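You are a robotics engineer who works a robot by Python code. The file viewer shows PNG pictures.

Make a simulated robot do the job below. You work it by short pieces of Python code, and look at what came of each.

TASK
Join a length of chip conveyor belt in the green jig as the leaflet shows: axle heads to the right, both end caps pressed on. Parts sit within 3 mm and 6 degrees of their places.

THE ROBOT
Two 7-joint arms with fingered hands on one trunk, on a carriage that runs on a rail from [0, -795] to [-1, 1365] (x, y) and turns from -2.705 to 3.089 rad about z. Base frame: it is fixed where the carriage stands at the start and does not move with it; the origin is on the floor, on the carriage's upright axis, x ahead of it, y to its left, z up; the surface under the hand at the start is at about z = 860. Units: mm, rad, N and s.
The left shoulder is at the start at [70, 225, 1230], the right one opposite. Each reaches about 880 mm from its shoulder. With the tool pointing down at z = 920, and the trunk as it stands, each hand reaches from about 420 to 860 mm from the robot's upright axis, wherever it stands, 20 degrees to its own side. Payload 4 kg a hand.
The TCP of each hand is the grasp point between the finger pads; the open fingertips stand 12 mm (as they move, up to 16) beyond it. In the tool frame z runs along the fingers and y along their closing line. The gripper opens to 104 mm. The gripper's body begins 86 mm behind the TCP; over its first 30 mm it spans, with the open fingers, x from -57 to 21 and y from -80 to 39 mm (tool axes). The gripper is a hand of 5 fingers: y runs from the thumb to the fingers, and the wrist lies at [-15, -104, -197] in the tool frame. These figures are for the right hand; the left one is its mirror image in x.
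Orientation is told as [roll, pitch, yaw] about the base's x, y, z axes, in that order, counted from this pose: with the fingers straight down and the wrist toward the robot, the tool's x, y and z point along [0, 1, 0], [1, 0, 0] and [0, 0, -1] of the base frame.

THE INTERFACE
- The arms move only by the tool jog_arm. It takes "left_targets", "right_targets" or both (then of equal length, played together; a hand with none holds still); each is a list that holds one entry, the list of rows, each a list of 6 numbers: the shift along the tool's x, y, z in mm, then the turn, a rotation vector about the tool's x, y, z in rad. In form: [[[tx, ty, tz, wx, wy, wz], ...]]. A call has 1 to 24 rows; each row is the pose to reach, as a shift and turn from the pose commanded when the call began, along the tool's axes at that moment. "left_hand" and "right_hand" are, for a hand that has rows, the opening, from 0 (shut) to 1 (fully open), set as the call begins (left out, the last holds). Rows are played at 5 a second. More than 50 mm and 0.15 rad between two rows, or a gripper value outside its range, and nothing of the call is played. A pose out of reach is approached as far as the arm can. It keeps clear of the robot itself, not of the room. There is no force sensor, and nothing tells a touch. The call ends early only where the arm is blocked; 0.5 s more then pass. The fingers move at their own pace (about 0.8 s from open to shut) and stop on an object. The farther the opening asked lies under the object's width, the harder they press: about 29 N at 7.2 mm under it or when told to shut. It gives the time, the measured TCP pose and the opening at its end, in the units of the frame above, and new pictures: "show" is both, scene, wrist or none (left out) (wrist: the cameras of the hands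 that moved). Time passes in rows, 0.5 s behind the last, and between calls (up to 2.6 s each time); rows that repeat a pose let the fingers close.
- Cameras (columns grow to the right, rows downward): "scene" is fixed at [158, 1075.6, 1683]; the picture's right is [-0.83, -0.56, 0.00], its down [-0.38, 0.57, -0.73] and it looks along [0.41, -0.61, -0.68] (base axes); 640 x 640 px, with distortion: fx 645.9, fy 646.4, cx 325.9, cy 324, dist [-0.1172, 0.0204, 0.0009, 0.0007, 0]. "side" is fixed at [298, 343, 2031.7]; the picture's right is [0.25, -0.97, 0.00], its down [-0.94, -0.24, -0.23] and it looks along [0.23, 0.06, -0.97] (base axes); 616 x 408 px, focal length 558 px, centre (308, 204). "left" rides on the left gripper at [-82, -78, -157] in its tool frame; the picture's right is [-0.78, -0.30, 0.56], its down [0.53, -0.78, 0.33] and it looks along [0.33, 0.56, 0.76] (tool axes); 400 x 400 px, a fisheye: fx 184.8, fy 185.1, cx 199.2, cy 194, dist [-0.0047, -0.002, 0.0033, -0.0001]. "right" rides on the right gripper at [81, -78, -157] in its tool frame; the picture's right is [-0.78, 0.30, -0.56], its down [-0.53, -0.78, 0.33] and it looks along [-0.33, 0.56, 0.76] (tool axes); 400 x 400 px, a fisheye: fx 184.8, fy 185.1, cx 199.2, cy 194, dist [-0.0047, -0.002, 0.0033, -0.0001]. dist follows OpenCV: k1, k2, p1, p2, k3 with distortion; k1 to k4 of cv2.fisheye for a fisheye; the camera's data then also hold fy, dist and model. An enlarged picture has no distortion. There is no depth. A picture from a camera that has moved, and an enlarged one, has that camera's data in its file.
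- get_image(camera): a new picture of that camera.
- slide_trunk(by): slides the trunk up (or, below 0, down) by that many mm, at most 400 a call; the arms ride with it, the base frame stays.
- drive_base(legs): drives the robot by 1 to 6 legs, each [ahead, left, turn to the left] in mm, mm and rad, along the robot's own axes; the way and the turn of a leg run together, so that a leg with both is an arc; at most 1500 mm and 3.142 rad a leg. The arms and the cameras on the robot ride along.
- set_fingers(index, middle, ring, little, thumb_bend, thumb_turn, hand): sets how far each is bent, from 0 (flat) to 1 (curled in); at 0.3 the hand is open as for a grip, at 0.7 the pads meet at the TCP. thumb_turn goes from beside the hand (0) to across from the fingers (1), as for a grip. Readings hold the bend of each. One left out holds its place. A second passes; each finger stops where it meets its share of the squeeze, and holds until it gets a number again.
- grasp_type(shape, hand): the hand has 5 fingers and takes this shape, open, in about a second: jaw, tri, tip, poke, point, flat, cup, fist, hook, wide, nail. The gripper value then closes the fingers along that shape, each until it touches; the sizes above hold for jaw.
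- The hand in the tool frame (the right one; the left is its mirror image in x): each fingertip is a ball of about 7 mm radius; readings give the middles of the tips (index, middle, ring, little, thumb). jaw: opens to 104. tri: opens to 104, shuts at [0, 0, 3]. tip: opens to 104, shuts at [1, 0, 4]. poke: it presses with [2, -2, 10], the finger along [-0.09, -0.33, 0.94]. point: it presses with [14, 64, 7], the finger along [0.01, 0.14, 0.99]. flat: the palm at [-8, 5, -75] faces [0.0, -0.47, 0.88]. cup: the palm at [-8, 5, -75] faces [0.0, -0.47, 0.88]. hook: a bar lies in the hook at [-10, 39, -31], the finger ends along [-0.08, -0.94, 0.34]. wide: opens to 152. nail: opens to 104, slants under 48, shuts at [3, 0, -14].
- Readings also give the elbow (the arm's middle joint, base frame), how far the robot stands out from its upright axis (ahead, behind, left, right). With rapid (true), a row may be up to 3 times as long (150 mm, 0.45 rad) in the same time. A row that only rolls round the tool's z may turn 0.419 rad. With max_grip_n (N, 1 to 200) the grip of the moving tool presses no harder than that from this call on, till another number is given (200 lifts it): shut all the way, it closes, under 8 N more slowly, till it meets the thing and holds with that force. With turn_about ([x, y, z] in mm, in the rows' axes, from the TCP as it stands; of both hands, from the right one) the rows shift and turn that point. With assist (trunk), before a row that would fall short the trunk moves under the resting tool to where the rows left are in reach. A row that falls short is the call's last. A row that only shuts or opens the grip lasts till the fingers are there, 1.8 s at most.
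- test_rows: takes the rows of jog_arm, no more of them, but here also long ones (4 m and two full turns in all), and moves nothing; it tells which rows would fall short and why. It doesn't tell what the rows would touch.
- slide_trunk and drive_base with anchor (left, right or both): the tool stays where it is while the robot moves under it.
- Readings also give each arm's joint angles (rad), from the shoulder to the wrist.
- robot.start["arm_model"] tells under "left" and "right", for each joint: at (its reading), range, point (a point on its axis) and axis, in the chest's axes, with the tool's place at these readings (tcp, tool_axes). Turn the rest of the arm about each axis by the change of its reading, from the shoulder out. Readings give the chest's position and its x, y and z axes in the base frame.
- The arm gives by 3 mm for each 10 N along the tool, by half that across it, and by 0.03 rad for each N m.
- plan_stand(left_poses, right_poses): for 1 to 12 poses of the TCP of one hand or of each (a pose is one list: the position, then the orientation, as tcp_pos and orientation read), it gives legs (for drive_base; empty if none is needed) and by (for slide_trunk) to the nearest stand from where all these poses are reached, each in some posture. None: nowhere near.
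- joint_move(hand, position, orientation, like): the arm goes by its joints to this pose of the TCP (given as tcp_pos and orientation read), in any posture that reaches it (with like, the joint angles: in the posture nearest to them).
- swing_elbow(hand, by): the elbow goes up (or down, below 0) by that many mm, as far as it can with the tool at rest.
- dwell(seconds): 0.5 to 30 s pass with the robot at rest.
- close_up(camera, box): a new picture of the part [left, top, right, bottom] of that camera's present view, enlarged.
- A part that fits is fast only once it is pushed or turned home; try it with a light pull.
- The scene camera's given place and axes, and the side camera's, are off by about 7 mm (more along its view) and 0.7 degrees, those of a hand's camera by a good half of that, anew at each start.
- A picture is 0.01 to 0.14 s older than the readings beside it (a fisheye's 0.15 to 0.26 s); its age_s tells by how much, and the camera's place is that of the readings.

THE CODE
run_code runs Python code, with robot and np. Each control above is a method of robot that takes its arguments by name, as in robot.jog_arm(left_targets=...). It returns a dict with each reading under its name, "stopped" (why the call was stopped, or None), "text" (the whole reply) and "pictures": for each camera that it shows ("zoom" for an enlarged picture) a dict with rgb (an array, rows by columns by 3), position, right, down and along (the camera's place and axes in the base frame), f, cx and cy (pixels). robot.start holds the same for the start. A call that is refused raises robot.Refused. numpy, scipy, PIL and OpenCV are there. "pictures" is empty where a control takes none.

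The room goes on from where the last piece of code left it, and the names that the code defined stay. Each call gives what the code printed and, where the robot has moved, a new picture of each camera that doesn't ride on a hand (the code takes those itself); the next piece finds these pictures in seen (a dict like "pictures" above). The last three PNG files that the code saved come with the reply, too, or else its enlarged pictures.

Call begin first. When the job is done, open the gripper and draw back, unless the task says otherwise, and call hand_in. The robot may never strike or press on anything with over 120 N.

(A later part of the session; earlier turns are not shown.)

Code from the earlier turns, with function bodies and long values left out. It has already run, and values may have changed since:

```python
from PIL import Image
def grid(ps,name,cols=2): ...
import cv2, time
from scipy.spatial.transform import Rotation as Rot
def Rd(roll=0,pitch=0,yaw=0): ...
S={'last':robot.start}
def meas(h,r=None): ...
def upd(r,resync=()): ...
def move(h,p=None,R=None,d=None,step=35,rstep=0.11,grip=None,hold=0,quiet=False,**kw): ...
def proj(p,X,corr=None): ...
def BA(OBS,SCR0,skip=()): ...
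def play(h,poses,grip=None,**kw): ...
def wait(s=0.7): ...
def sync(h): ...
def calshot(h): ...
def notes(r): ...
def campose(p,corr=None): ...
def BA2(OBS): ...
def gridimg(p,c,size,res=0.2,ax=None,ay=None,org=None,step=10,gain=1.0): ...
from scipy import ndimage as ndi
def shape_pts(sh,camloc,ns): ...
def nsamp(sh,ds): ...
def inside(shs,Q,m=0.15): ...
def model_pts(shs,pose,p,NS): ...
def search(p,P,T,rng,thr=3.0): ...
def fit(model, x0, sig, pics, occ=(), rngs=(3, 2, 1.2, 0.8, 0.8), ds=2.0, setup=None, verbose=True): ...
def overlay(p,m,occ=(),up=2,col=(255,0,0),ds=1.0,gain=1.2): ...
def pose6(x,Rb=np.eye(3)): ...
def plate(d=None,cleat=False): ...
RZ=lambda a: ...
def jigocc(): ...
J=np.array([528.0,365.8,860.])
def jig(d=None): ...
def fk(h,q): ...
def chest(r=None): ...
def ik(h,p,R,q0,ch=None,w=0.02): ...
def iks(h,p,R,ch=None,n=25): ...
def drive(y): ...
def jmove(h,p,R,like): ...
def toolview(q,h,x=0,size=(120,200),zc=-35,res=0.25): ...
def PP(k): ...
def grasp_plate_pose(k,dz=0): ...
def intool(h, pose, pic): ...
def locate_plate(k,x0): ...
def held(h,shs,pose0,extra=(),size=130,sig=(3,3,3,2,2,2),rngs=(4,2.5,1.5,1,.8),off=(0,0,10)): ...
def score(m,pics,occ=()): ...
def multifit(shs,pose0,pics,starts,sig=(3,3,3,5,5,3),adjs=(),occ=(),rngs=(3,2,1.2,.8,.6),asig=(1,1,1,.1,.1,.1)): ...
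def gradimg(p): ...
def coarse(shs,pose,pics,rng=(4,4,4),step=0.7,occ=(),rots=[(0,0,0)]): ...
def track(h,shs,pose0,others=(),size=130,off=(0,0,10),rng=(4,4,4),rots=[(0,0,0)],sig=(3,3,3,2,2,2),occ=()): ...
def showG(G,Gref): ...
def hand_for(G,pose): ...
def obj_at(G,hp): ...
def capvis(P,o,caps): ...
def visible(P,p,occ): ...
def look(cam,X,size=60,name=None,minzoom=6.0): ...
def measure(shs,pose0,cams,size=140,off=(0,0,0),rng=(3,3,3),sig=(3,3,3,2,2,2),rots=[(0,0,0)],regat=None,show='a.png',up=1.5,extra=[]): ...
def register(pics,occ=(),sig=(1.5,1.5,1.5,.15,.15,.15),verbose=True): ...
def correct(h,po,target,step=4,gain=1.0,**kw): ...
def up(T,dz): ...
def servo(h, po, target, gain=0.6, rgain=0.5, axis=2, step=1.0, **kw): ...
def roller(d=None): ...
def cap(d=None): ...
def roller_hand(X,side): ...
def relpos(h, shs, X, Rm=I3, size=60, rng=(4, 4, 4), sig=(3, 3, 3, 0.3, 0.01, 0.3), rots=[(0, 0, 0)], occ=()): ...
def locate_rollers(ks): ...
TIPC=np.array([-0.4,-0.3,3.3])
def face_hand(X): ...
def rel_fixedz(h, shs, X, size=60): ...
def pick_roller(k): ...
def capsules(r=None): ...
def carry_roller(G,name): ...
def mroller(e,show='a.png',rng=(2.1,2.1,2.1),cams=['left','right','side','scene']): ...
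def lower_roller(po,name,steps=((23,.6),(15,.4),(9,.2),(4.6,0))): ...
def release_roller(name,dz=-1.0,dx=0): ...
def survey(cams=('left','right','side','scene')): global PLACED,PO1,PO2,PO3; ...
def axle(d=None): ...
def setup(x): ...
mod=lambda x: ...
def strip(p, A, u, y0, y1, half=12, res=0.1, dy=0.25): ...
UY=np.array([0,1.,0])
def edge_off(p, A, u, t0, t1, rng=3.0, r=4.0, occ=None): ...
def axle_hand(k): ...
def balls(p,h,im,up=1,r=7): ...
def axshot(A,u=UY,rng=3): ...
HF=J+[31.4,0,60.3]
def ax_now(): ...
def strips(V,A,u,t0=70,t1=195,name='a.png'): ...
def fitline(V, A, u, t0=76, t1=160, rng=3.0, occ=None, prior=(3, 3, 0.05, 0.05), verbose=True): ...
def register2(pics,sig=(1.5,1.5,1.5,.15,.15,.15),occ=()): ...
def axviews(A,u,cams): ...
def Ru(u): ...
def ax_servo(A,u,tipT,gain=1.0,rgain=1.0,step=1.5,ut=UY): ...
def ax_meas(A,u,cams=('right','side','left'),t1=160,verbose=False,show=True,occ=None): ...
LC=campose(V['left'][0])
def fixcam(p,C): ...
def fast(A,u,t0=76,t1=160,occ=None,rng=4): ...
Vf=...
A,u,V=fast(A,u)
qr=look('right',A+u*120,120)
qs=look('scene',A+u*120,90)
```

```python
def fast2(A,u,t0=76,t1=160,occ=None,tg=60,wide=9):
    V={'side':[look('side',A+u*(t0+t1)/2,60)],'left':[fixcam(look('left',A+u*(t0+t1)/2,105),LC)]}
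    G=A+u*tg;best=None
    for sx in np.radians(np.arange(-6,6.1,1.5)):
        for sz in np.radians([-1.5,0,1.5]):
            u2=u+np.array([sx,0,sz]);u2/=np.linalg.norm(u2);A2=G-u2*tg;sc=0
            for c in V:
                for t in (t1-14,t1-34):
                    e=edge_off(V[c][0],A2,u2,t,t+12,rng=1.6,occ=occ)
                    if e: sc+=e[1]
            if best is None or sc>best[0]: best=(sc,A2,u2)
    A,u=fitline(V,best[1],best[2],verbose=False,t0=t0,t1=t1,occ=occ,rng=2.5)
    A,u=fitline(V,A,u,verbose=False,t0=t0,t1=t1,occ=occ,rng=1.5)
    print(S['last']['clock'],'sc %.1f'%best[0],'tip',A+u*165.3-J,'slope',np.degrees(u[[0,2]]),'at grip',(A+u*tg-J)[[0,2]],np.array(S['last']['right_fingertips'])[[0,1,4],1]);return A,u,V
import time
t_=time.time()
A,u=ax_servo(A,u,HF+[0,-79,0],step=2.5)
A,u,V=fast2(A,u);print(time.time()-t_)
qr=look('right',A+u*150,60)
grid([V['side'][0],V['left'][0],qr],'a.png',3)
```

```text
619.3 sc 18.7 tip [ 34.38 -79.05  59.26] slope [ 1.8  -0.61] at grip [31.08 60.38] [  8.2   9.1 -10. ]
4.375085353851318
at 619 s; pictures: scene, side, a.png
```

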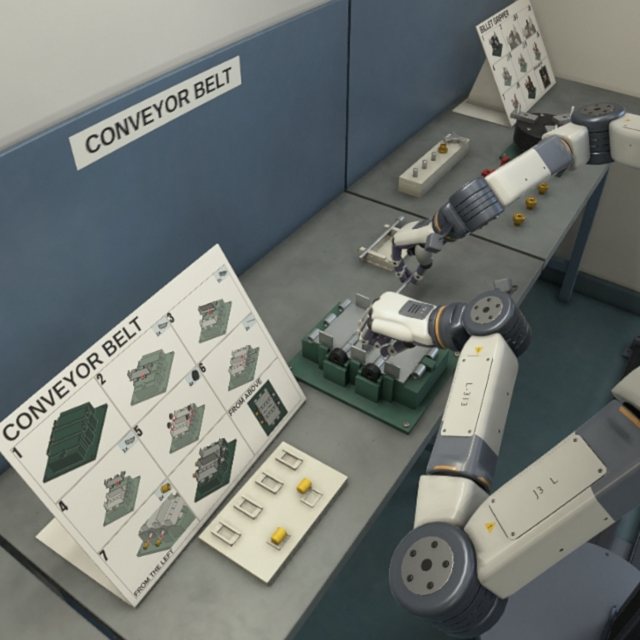

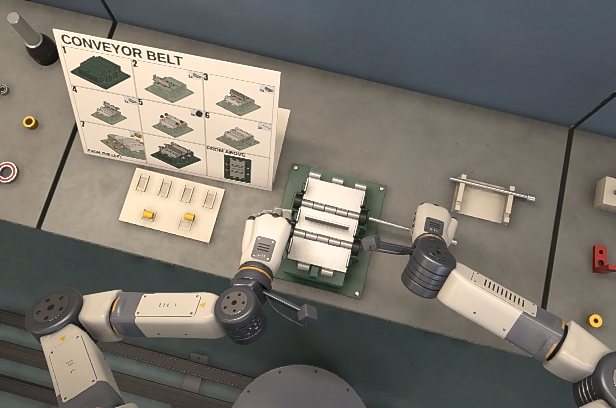

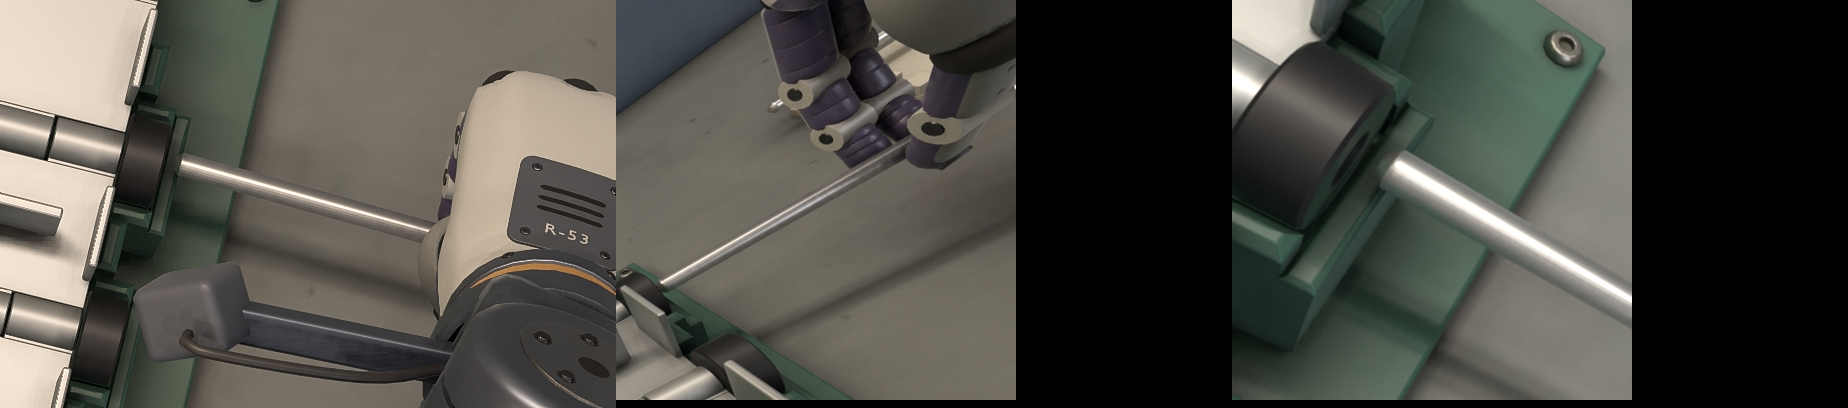

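```python
entered=False
for k in range(6):
    A,u=ax_servo(A,u,HF+[0,-77.5,0],step=2.5)
    A,u,V=fast2(A,u)
    e=(A+u*165.3-HF)[[0,2]]
    if np.linalg.norm(e)<1.0:
        d=np.array([-e[0]*.7,11,-e[1]*.7]);move('right',d=d,step=2.8,quiet=True);wait(.6);A=A+d;entered=True;break
print(entered)
A,u,V=fast2(A,u,t1=150)
qr=look('right',A+u*150,60)
grid([V['side'][0],V['left'][0],qr],'a.png',3)
```

```text
620.9 sc 17.9 tip [ 31.78 -77.54  59.64] slope [-0.02  0.12] at grip [31.81 59.42] [  8.2   9.1 -10. ]
True
622.6 sc 17.2 tip [ 33.08 -66.58  60.18] slope [1.27 0.28] at grip [30.76 59.66] [  8.2   8.8 -10.7]
at 623 s; pictures: scene, side, a.png
```

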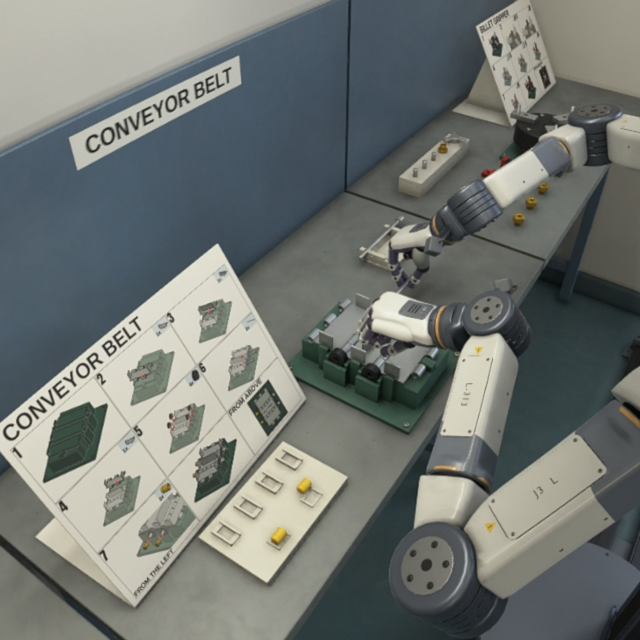

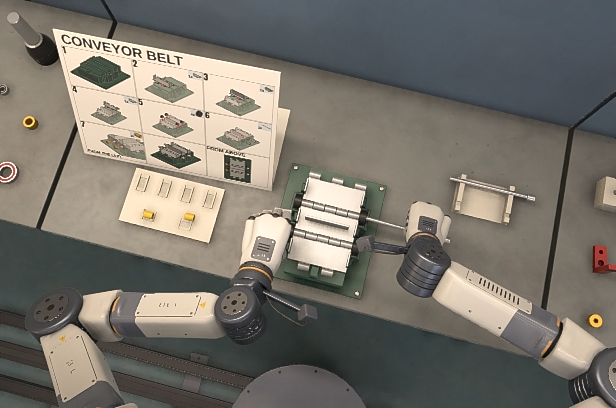

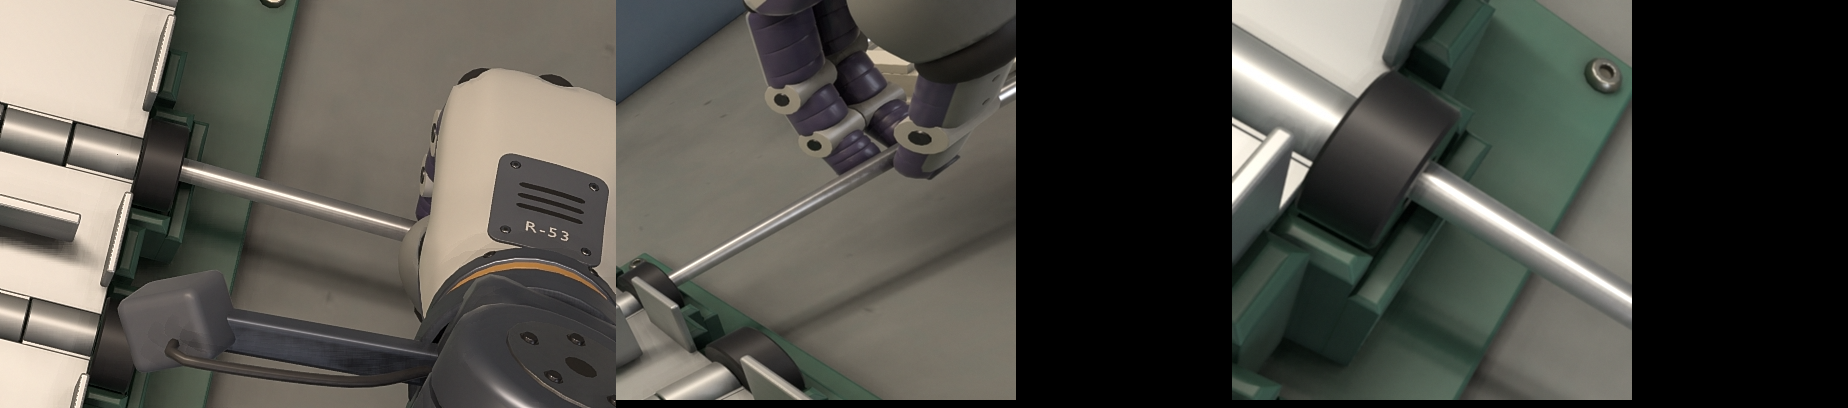

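```python
A,u=ax_servo(A,u,HF+[0,-65.5,0.2],step=2.5,gain=0.9,rgain=0.9)
A,u,V=fast2(A,u,t1=148)
e=(A+u*165.3-HF)[[0,2]];print(e)
if np.linalg.norm(e)<1.6:
    d=np.array([0,14,0]);move('right',d=d,step=2.0,quiet=True);wait(.6);A=A+d
    A,u,V=fast2(A,u,t1=134)
qr=look('right',A+u*140,70);qh=look('left',A,70)
overlay_=None
grid([V['side'][0],V['left'][0],qr,look('side',A+u*40,90)],'a.png',2)
```

```text
624.0 sc 17.8 tip [ 32.07 -65.52  61.22] slope [0.01 0.16] at grip [32.06 60.93] [  8.2   8.8 -10.5]
[0.67 0.92]
626.5 sc 18.5 tip [ 31.96 -51.57  60.77] slope [-0.12 -0.12] at grip [32.18 60.99] [  8.2   8.8 -10.9]
at 627 s; pictures: scene, side, a.png
```

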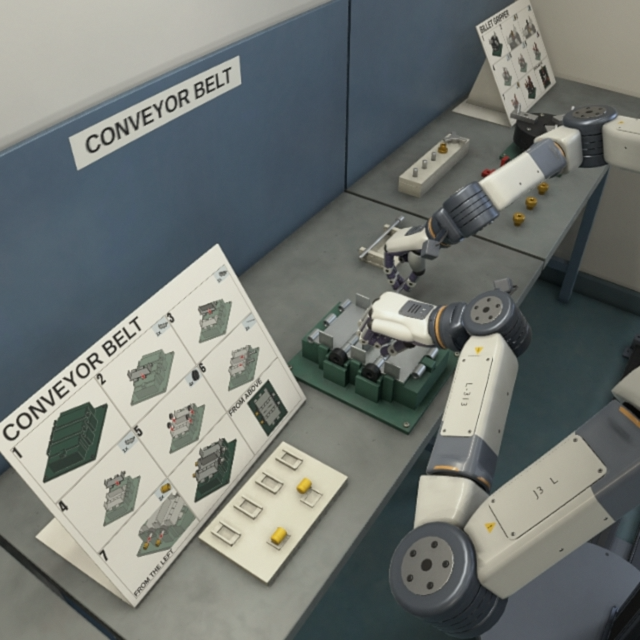

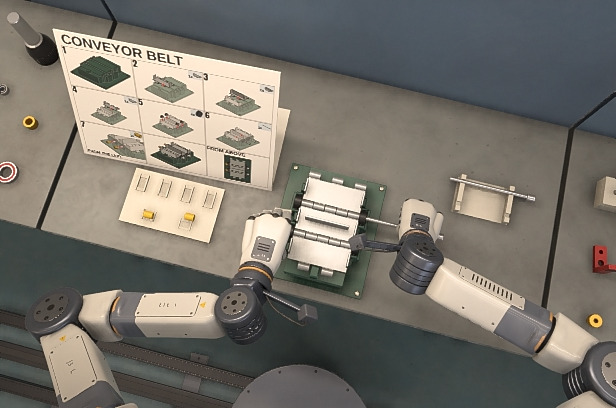

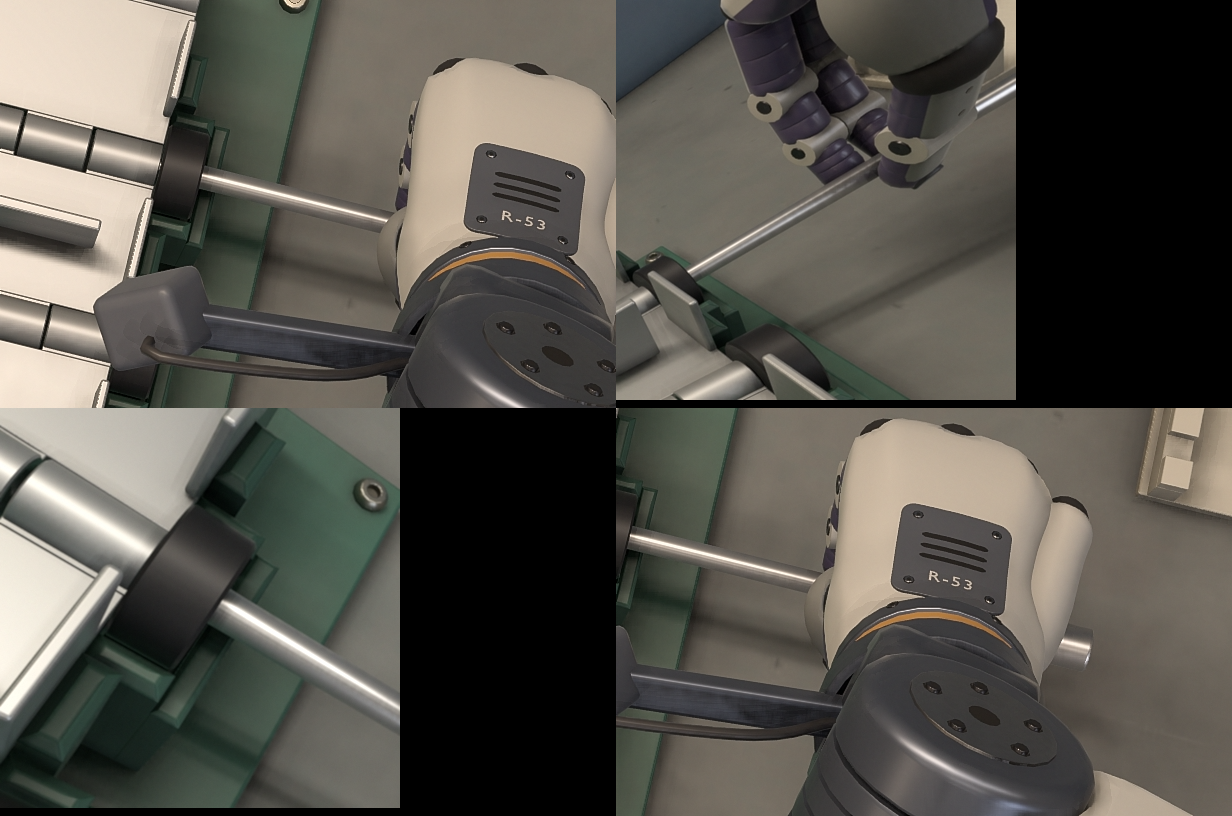

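```python
def headend(A,u,cam='side',size=40,rng=10):
    p=look(cam,A-u*12,size)
    # silhouette of the head's end: the rim top / sides
    ts=np.arange(-16-rng,-16+rng,.1);o=campose(p)[0];v=o-A;v-=(v@u)*u;v/=np.linalg.norm(v);n=np.cross(u,v)
    prof=0
    sgn=1 if (o-A)@u>0 else -1
    for s in np.linspace(-4,4,9):
        Q=A+ts[:,None]*u+n*s+sgn*v*np.sqrt(7.2**2-s*s)
        uv=proj(p,Q);prof=prof+np.stack([ndi.map_coordinates(p['rgb'][...,c].astype(float),[uv[:,1],uv[:,0]],order=1) for c in range(3)],1)/9
    g=np.linalg.norm(ndi.gaussian_filter1d(prof,3,axis=0,order=1),axis=1)
    i=np.argmax(g>0.5*g.max())
    while i+1<len(g) and g[i+1]>g[i]: i+=1
    return ts[i]+16,p
dt,p=headend(A,u);print(dt, A-J)
im=Image.fromarray(p['rgb']);from PIL import ImageDraw
dr=ImageDraw.Draw(im)
for t in (0,-16):
    Q=np.array([A+u*t+7.5*np.array([np.cos(a),0,np.sin(a)]) for a in np.linspace(0,2*np.pi,40)])
    dr.line([tuple(x) for x in proj(p,Q)],fill=(255,0,0))
im.save('a.png')
```

```text
0.30000000000014637 [  32.3  -216.87   61.12]
at 627 s; pictures: a.png
```

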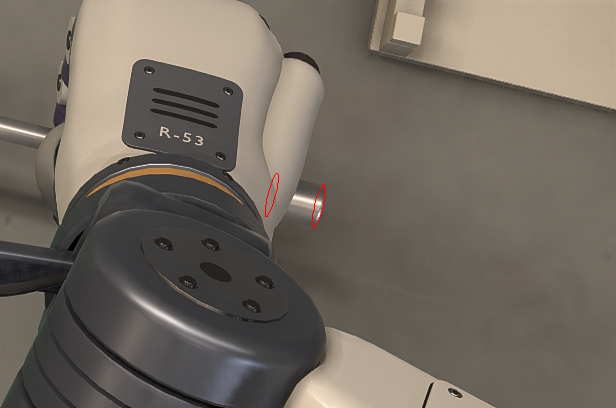

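```python
for dy in (23,24):
    g=(A+u*60-HF);d=np.array([-g[0]*.6,dy,-(g[2]-0.2)*.6])
    move('right',d=d,step=2.0,quiet=True);wait(.6);A=A+d
    t1=min(160,(J[1]-77-A[1]))
    try: A,u,V=fast2(A,u,t1=t1)
    except Exception as e: print('fit',e)
    dt,p=headend(A,u);print('slip',dt,'tip',(A+u*165.3-J))
    if abs(dt)>2: break
qr=look('right',A+u*120,80)
grid([V['side'][0],V['left'][0],qr,p],'a.png',2)
```

```text
629.8 sc 20.3 tip [ 31.76 -28.6   60.25] slope [ 0.53 -0.22] at grip [30.79 60.66] [  8.2   8.8 -10.9]
slip 0.6000000000001506 tip [ 31.76 -28.6   60.25]
633.3 sc 11.3 tip [32.66 -4.63 58.47] slope [ 0.39 -0.9 ] at grip [31.95 60.12] [  7.9   8.8 -10.1]
slip 0.5000000000001492 tip [32.66 -4.63 58.47]
at 633 s; pictures: scene, side, a.png
```

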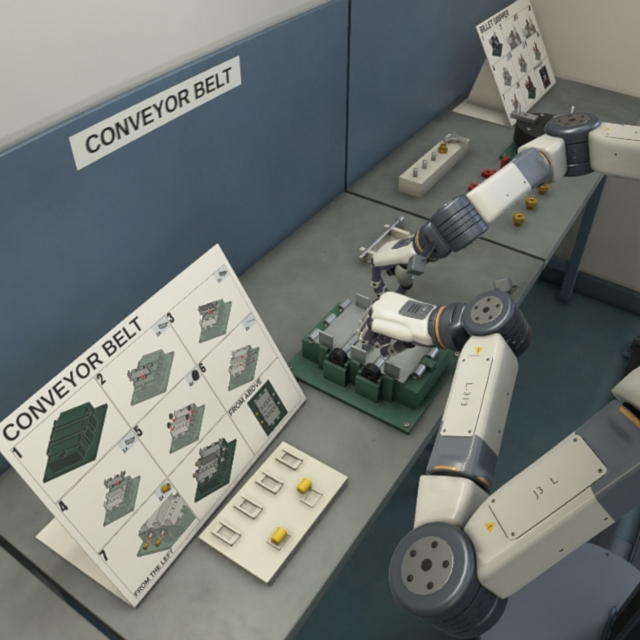

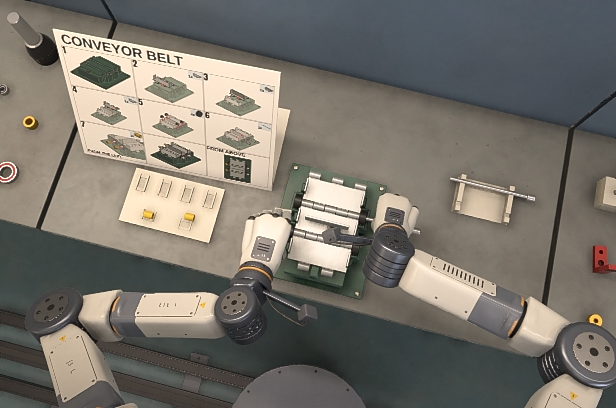

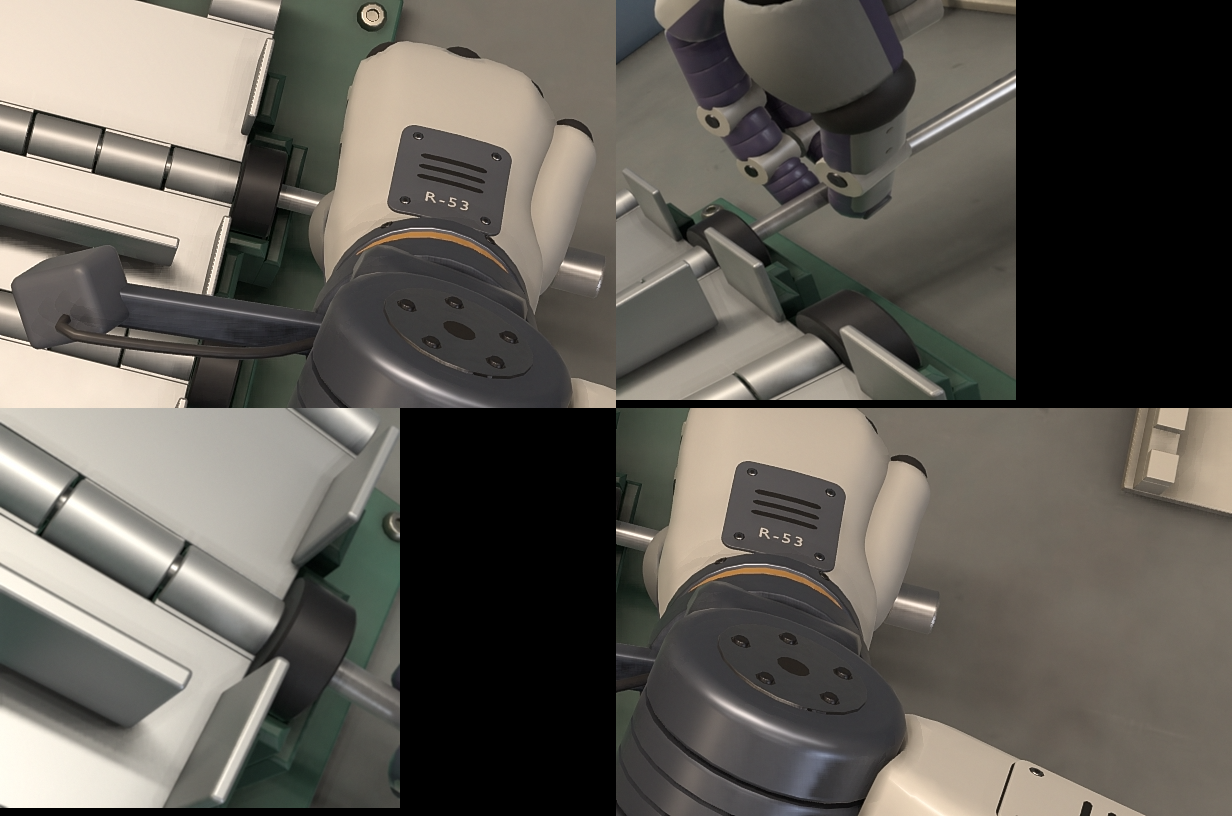

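```python
A=np.array([HF[0],A[1],HF[2]]);u=UY.copy()
move('right',d=[-0.3,6,0.2],step=2.0,quiet=True);A=A+[0,6,0]
move('right',grip=0.1,hold=3,quiet=True);move('right',grip=0.24,hold=3);wait(.6)
dt,p=headend(A,u);print('slip',dt,'tip',(A+u*165.3-J))
qr=look('right',HF+[0,-50,0],90);ql=fixcam(look('left',A+u*50,150),LC)
grid([p,ql,qr,look('scene',HF+[0,-60,0],150)],'a.png',2)
V={'side':[p],'left':[ql]}
print([edge_off(ql,A,u,t,t+10,rng=4) for t in (5,15,25,75)])
```

```text
right pos [559.6 263.3 925. ] rpy [-1.83  0.   -1.2 ] err [-0.08  0.51 -0.06] [ 0.37 -0.04  0.04] gap 24.0
slip 0.8000000000001535 tip [31.4  1.4 60.3]
[(np.float64(-1.9000000000000288), np.float64(5.97345556682748), array([ 0.68, -0.  ,  0.74])), (np.float64(-1.7000000000000295), np.float64(6.169236177765853), array([ 0.68, -0.  ,  0.74])), None, (np.float64(-0.700000000000033), np.float64(5.097450991229891), array([ 0.68, -0.  ,  0.74]))]
at 638 s; pictures: scene, side, a.png
```

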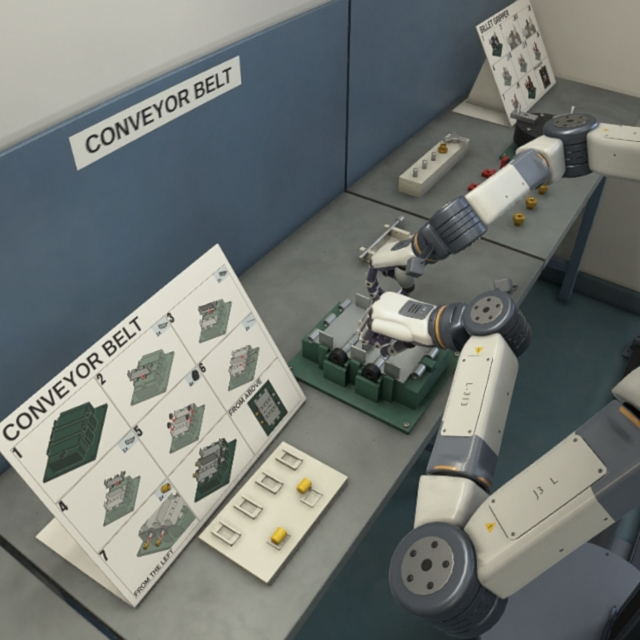

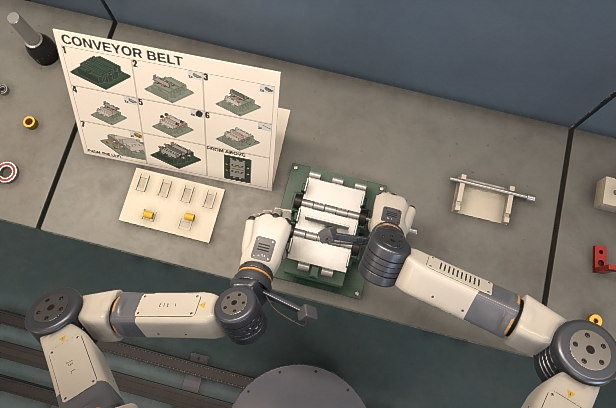

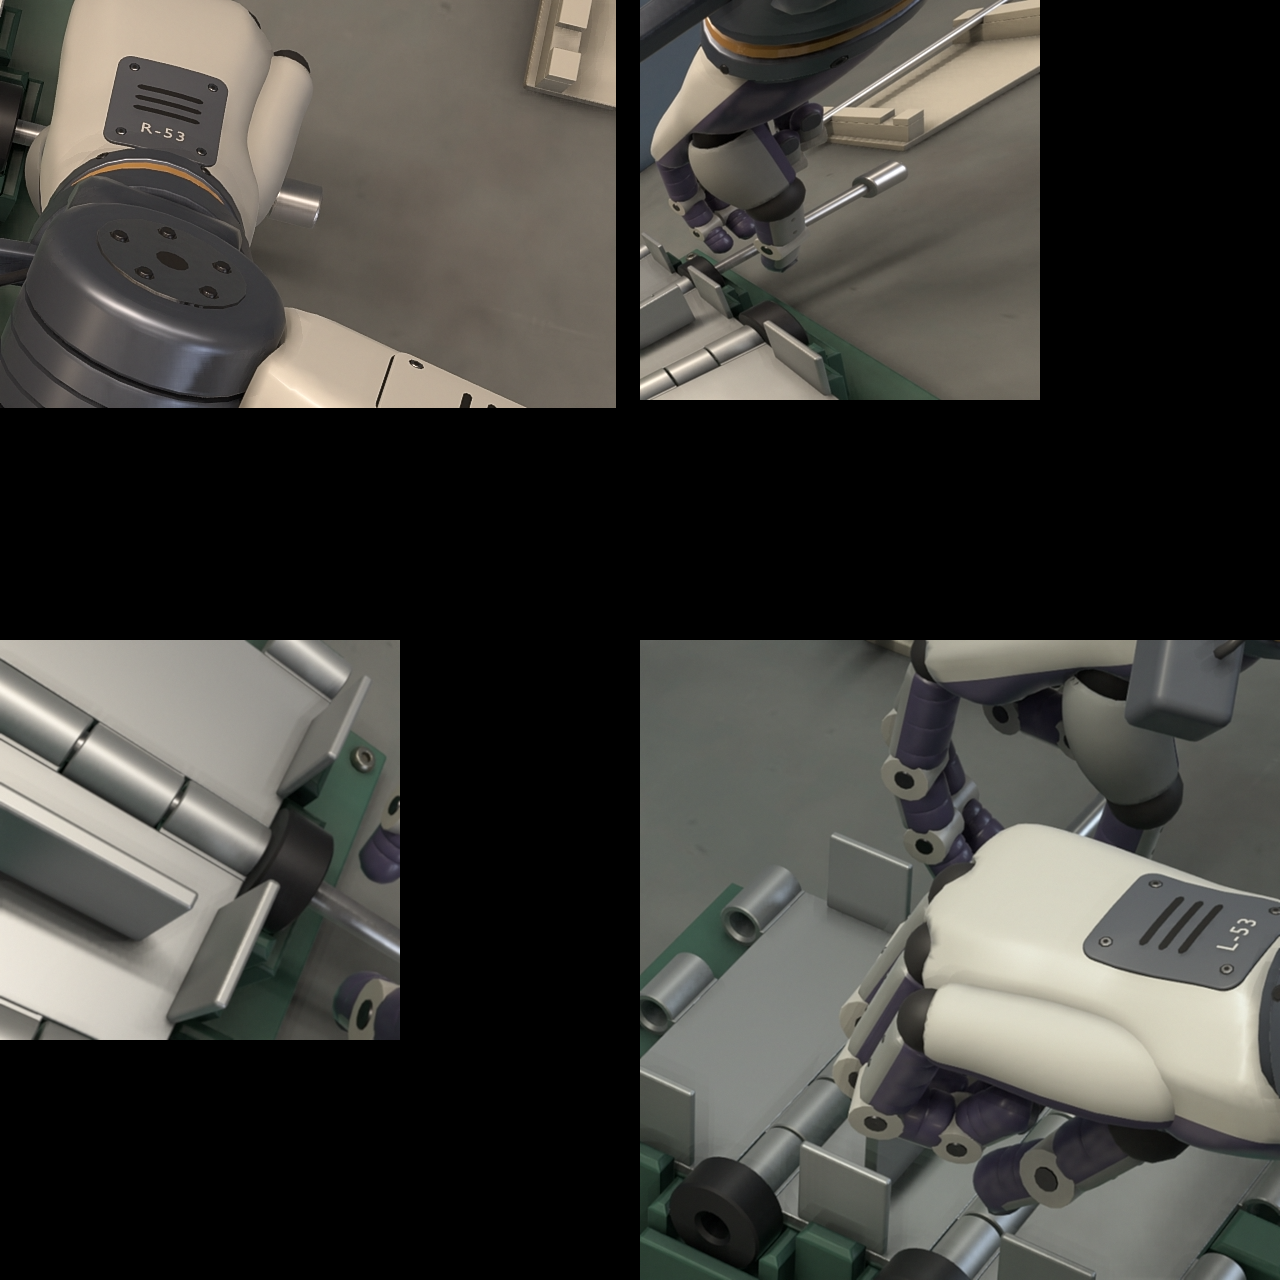

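```python
A[1]+=0.7
move('right',d=[0,-8,35],step=10,quiet=True)
move('right',[HF[0]+.3,A[1]-9,965],Rd(0,0,0),quiet=True)
upd(robot.grasp_type(shape='tip',hand='right'))
move('right',grip=0.3,hold=4,quiet=True)
move('right',[HF[0]+.3,A[1]-9,HF[2]-2+3.5],step=8);wait(.7)
print(S['last']['right_fingertips'])
H0=np.array([HF[0],A[1]-8,HF[2]-2.6])
qr=look('right',H0,70);ql=fixcam(look('left',H0,90),LC);qc=look('scene',H0,70)
grid([qr,ql,qc],'a.png',3)
```

```text
right pos [560.5 194.8 922.4] rpy [0.11 0.   0.06] err [0.8 1.2 0.6] [0.11 0.   0.06] gap 29.7
[[0.2, 21.7, 3.8], [-8.2, -3.8, -46.9], [-24.6, -6.4, -54.7], [-34.9, -8.0, -60.6], [0.0, -23.0, 3.1]]
at 646 s; pictures: scene, side, a.png
```

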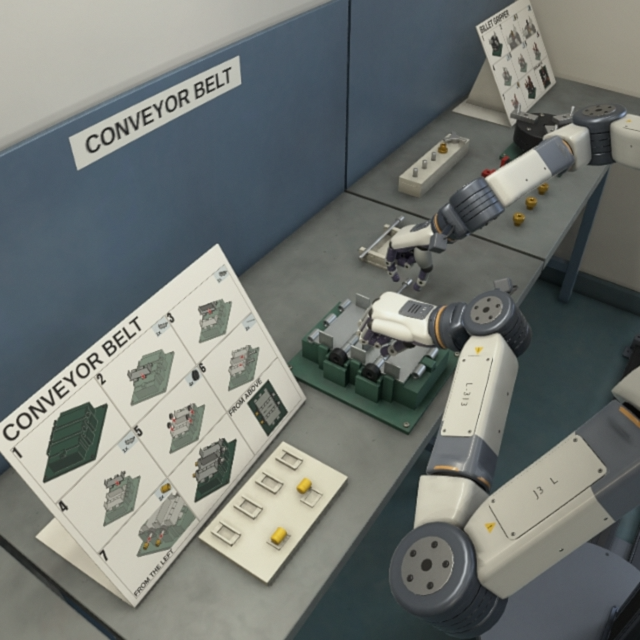

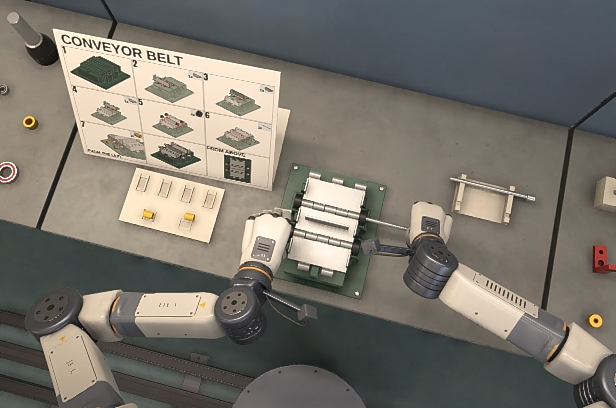

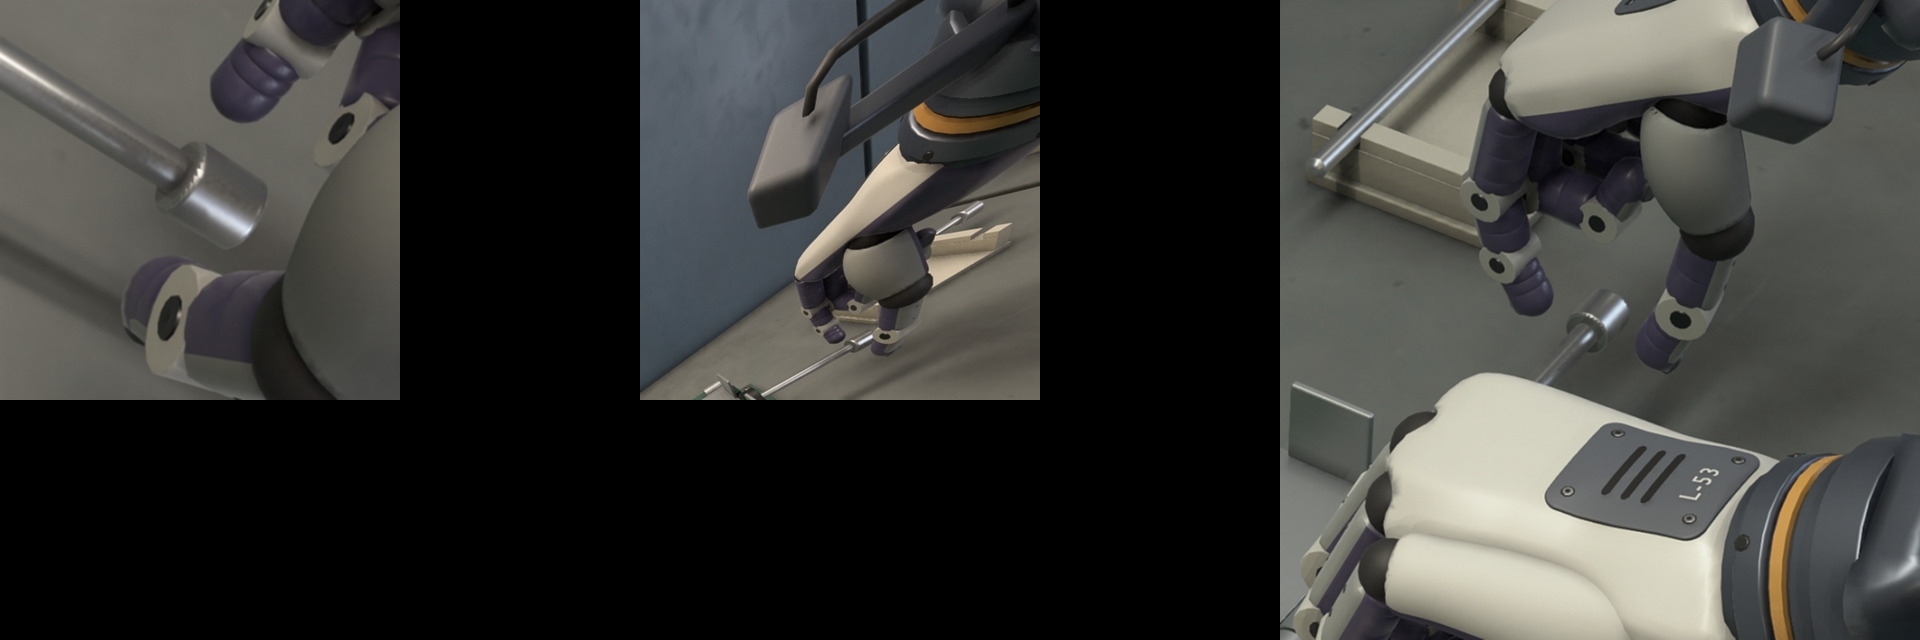

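```python
move('right',d=[-0.3,-1.2,-1.0],quiet=True)
move('right',grip=0.2,hold=3,quiet=True,max_grip_n=6);move('right',grip=0.09,hold=8,max_grip_n=6)
move('right',d=[0,0,2.2],step=1.2,quiet=True);wait(.7)
def pinchshot(h='right',size=45):
    p,R=meas(h);return look(h,p+R@TIPC,size)
q0=pinchshot()
move('right',d=[0,20,0],step=2.0);wait(.7);q1=pinchshot()
move('right',d=[0,22,0],step=2.0);wait(.7);q2=pinchshot()
A[1]+=42
grid([q0,q1,q2,look('right',HF+[0,0,0],110),fixcam(look('left',HF+[0,-70,0],150),LC)],'a.png',3)
```

```text
right pos [559.9 192.4 919.9] rpy [0.11 0.   0.06] err [ 0.5  0.  -0.9] [0.11 0.   0.06] gap 15.2
right pos [558.6 214.9 921.4] rpy [0.11 0.   0.06] err [-0.8  2.5 -1.6] [0.11 0.   0.06] gap 15.2
right pos [559.5 234.8 922. ] rpy [0.11 0.   0.06] err [ 0.1  0.4 -1. ] [0.11 0.   0.06] gap 15.2
at 658 s; pictures: scene, side, a.png
```

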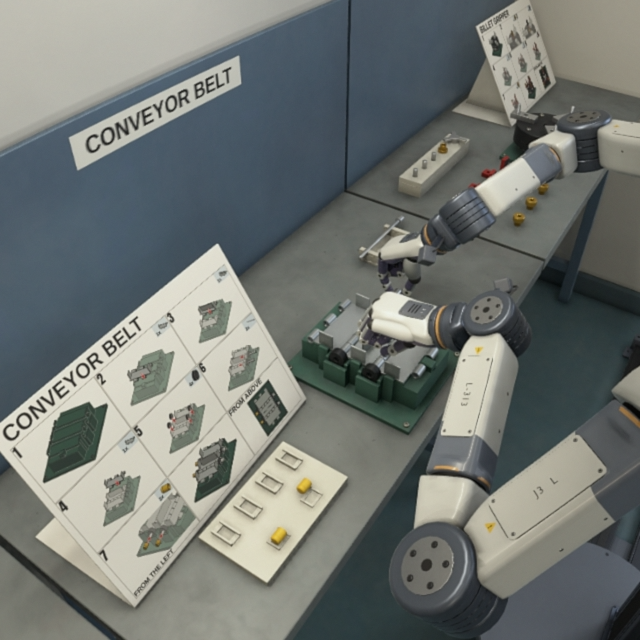

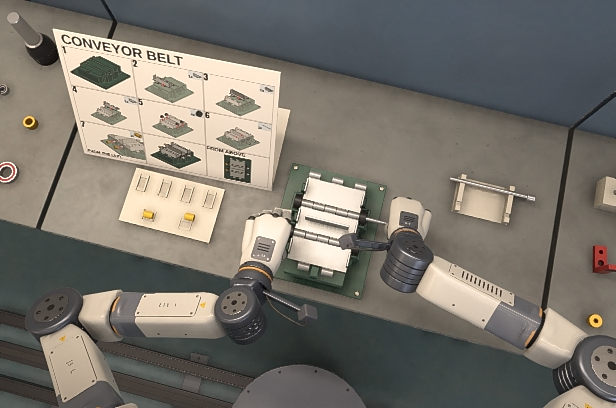

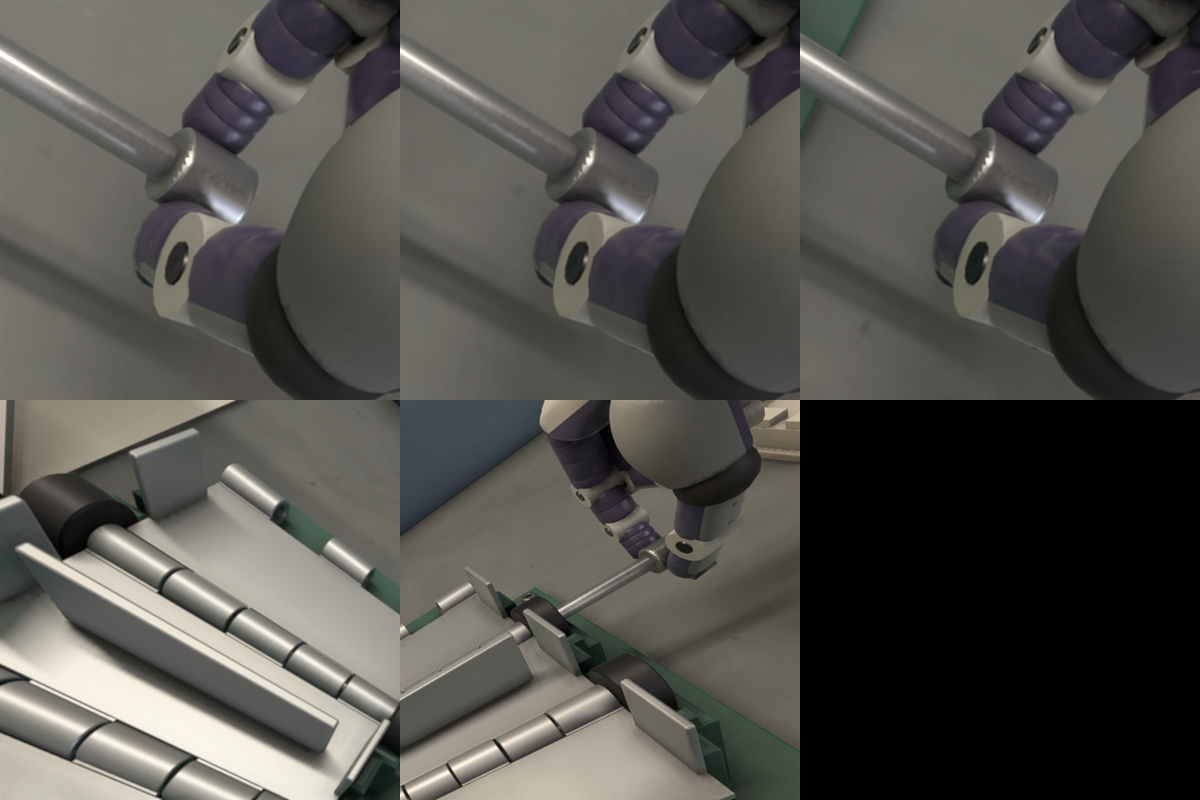

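```python
RL=HF+[0,70,0]
c0=look('scene',RL,50);s0=look('side',RL,50)
move('right',d=[0,20,0.2],step=1.5);wait(.7);q1=pinchshot();A[1]+=20
c1=look('scene',RL,50);s1=look('side',RL,50)
print(A+u*165.3-J)
grid([c0,c1,q1,s0,s1,look('right',RL,70)],'a.png',3)
```

```text
right pos [559.  254.9 922.4] rpy [0.11 0.   0.06] err [-0.4  0.5 -0.8] [0.11 0.   0.06] gap 15.2
[31.4 64.1 60.3]
at 662 s; pictures: scene, side, a.png
```

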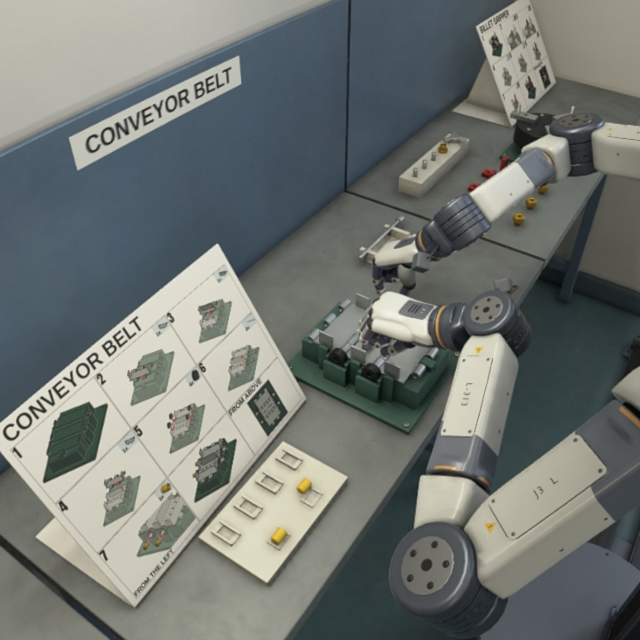

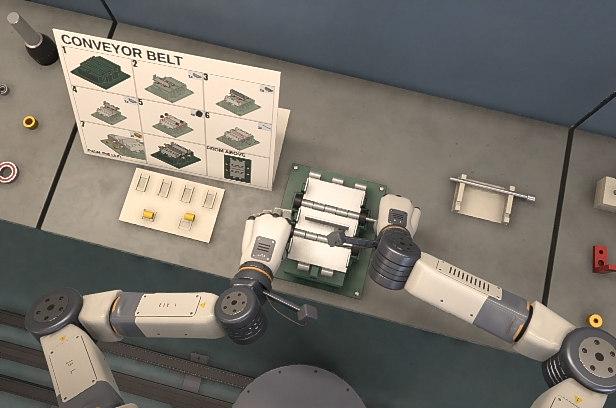

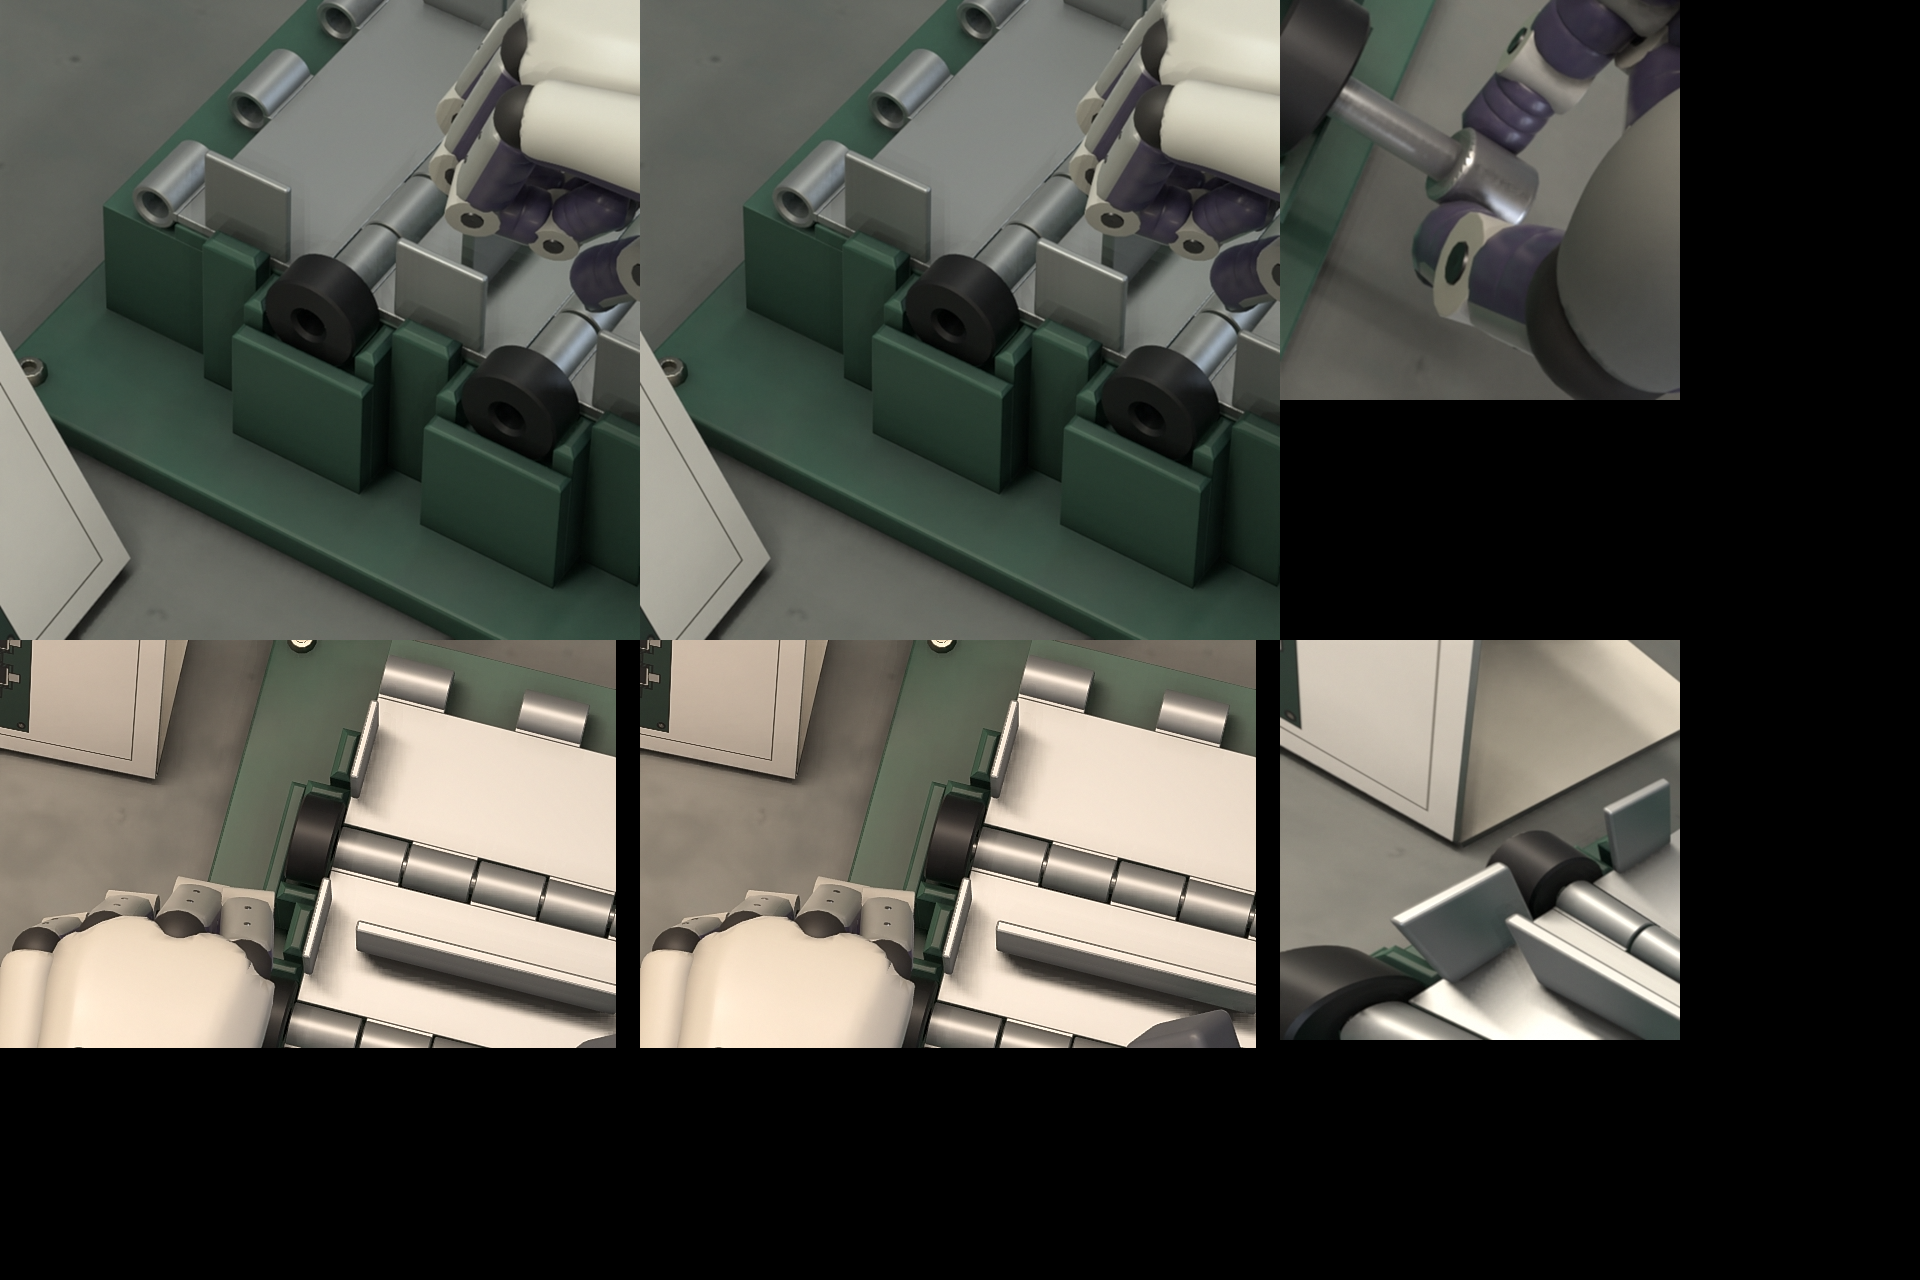

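```python
move('right',d=[0,19,0.0],step=1.5);wait(.7);q1=pinchshot();A[1]+=19
c1=look('scene',RL,50);s1=look('side',RL,50)
print(A+u*165.3-J)
grid([c1,s1,q1],'a.png',3)
```

```text
right pos [559.4 273.6 922.4] rpy [0.11 0.   0.06] err [ 0.   0.2 -0.8] [0.11 0.   0.06] gap 12.1
[31.4 83.1 60.3]
at 666 s; pictures: scene, side, a.png
```

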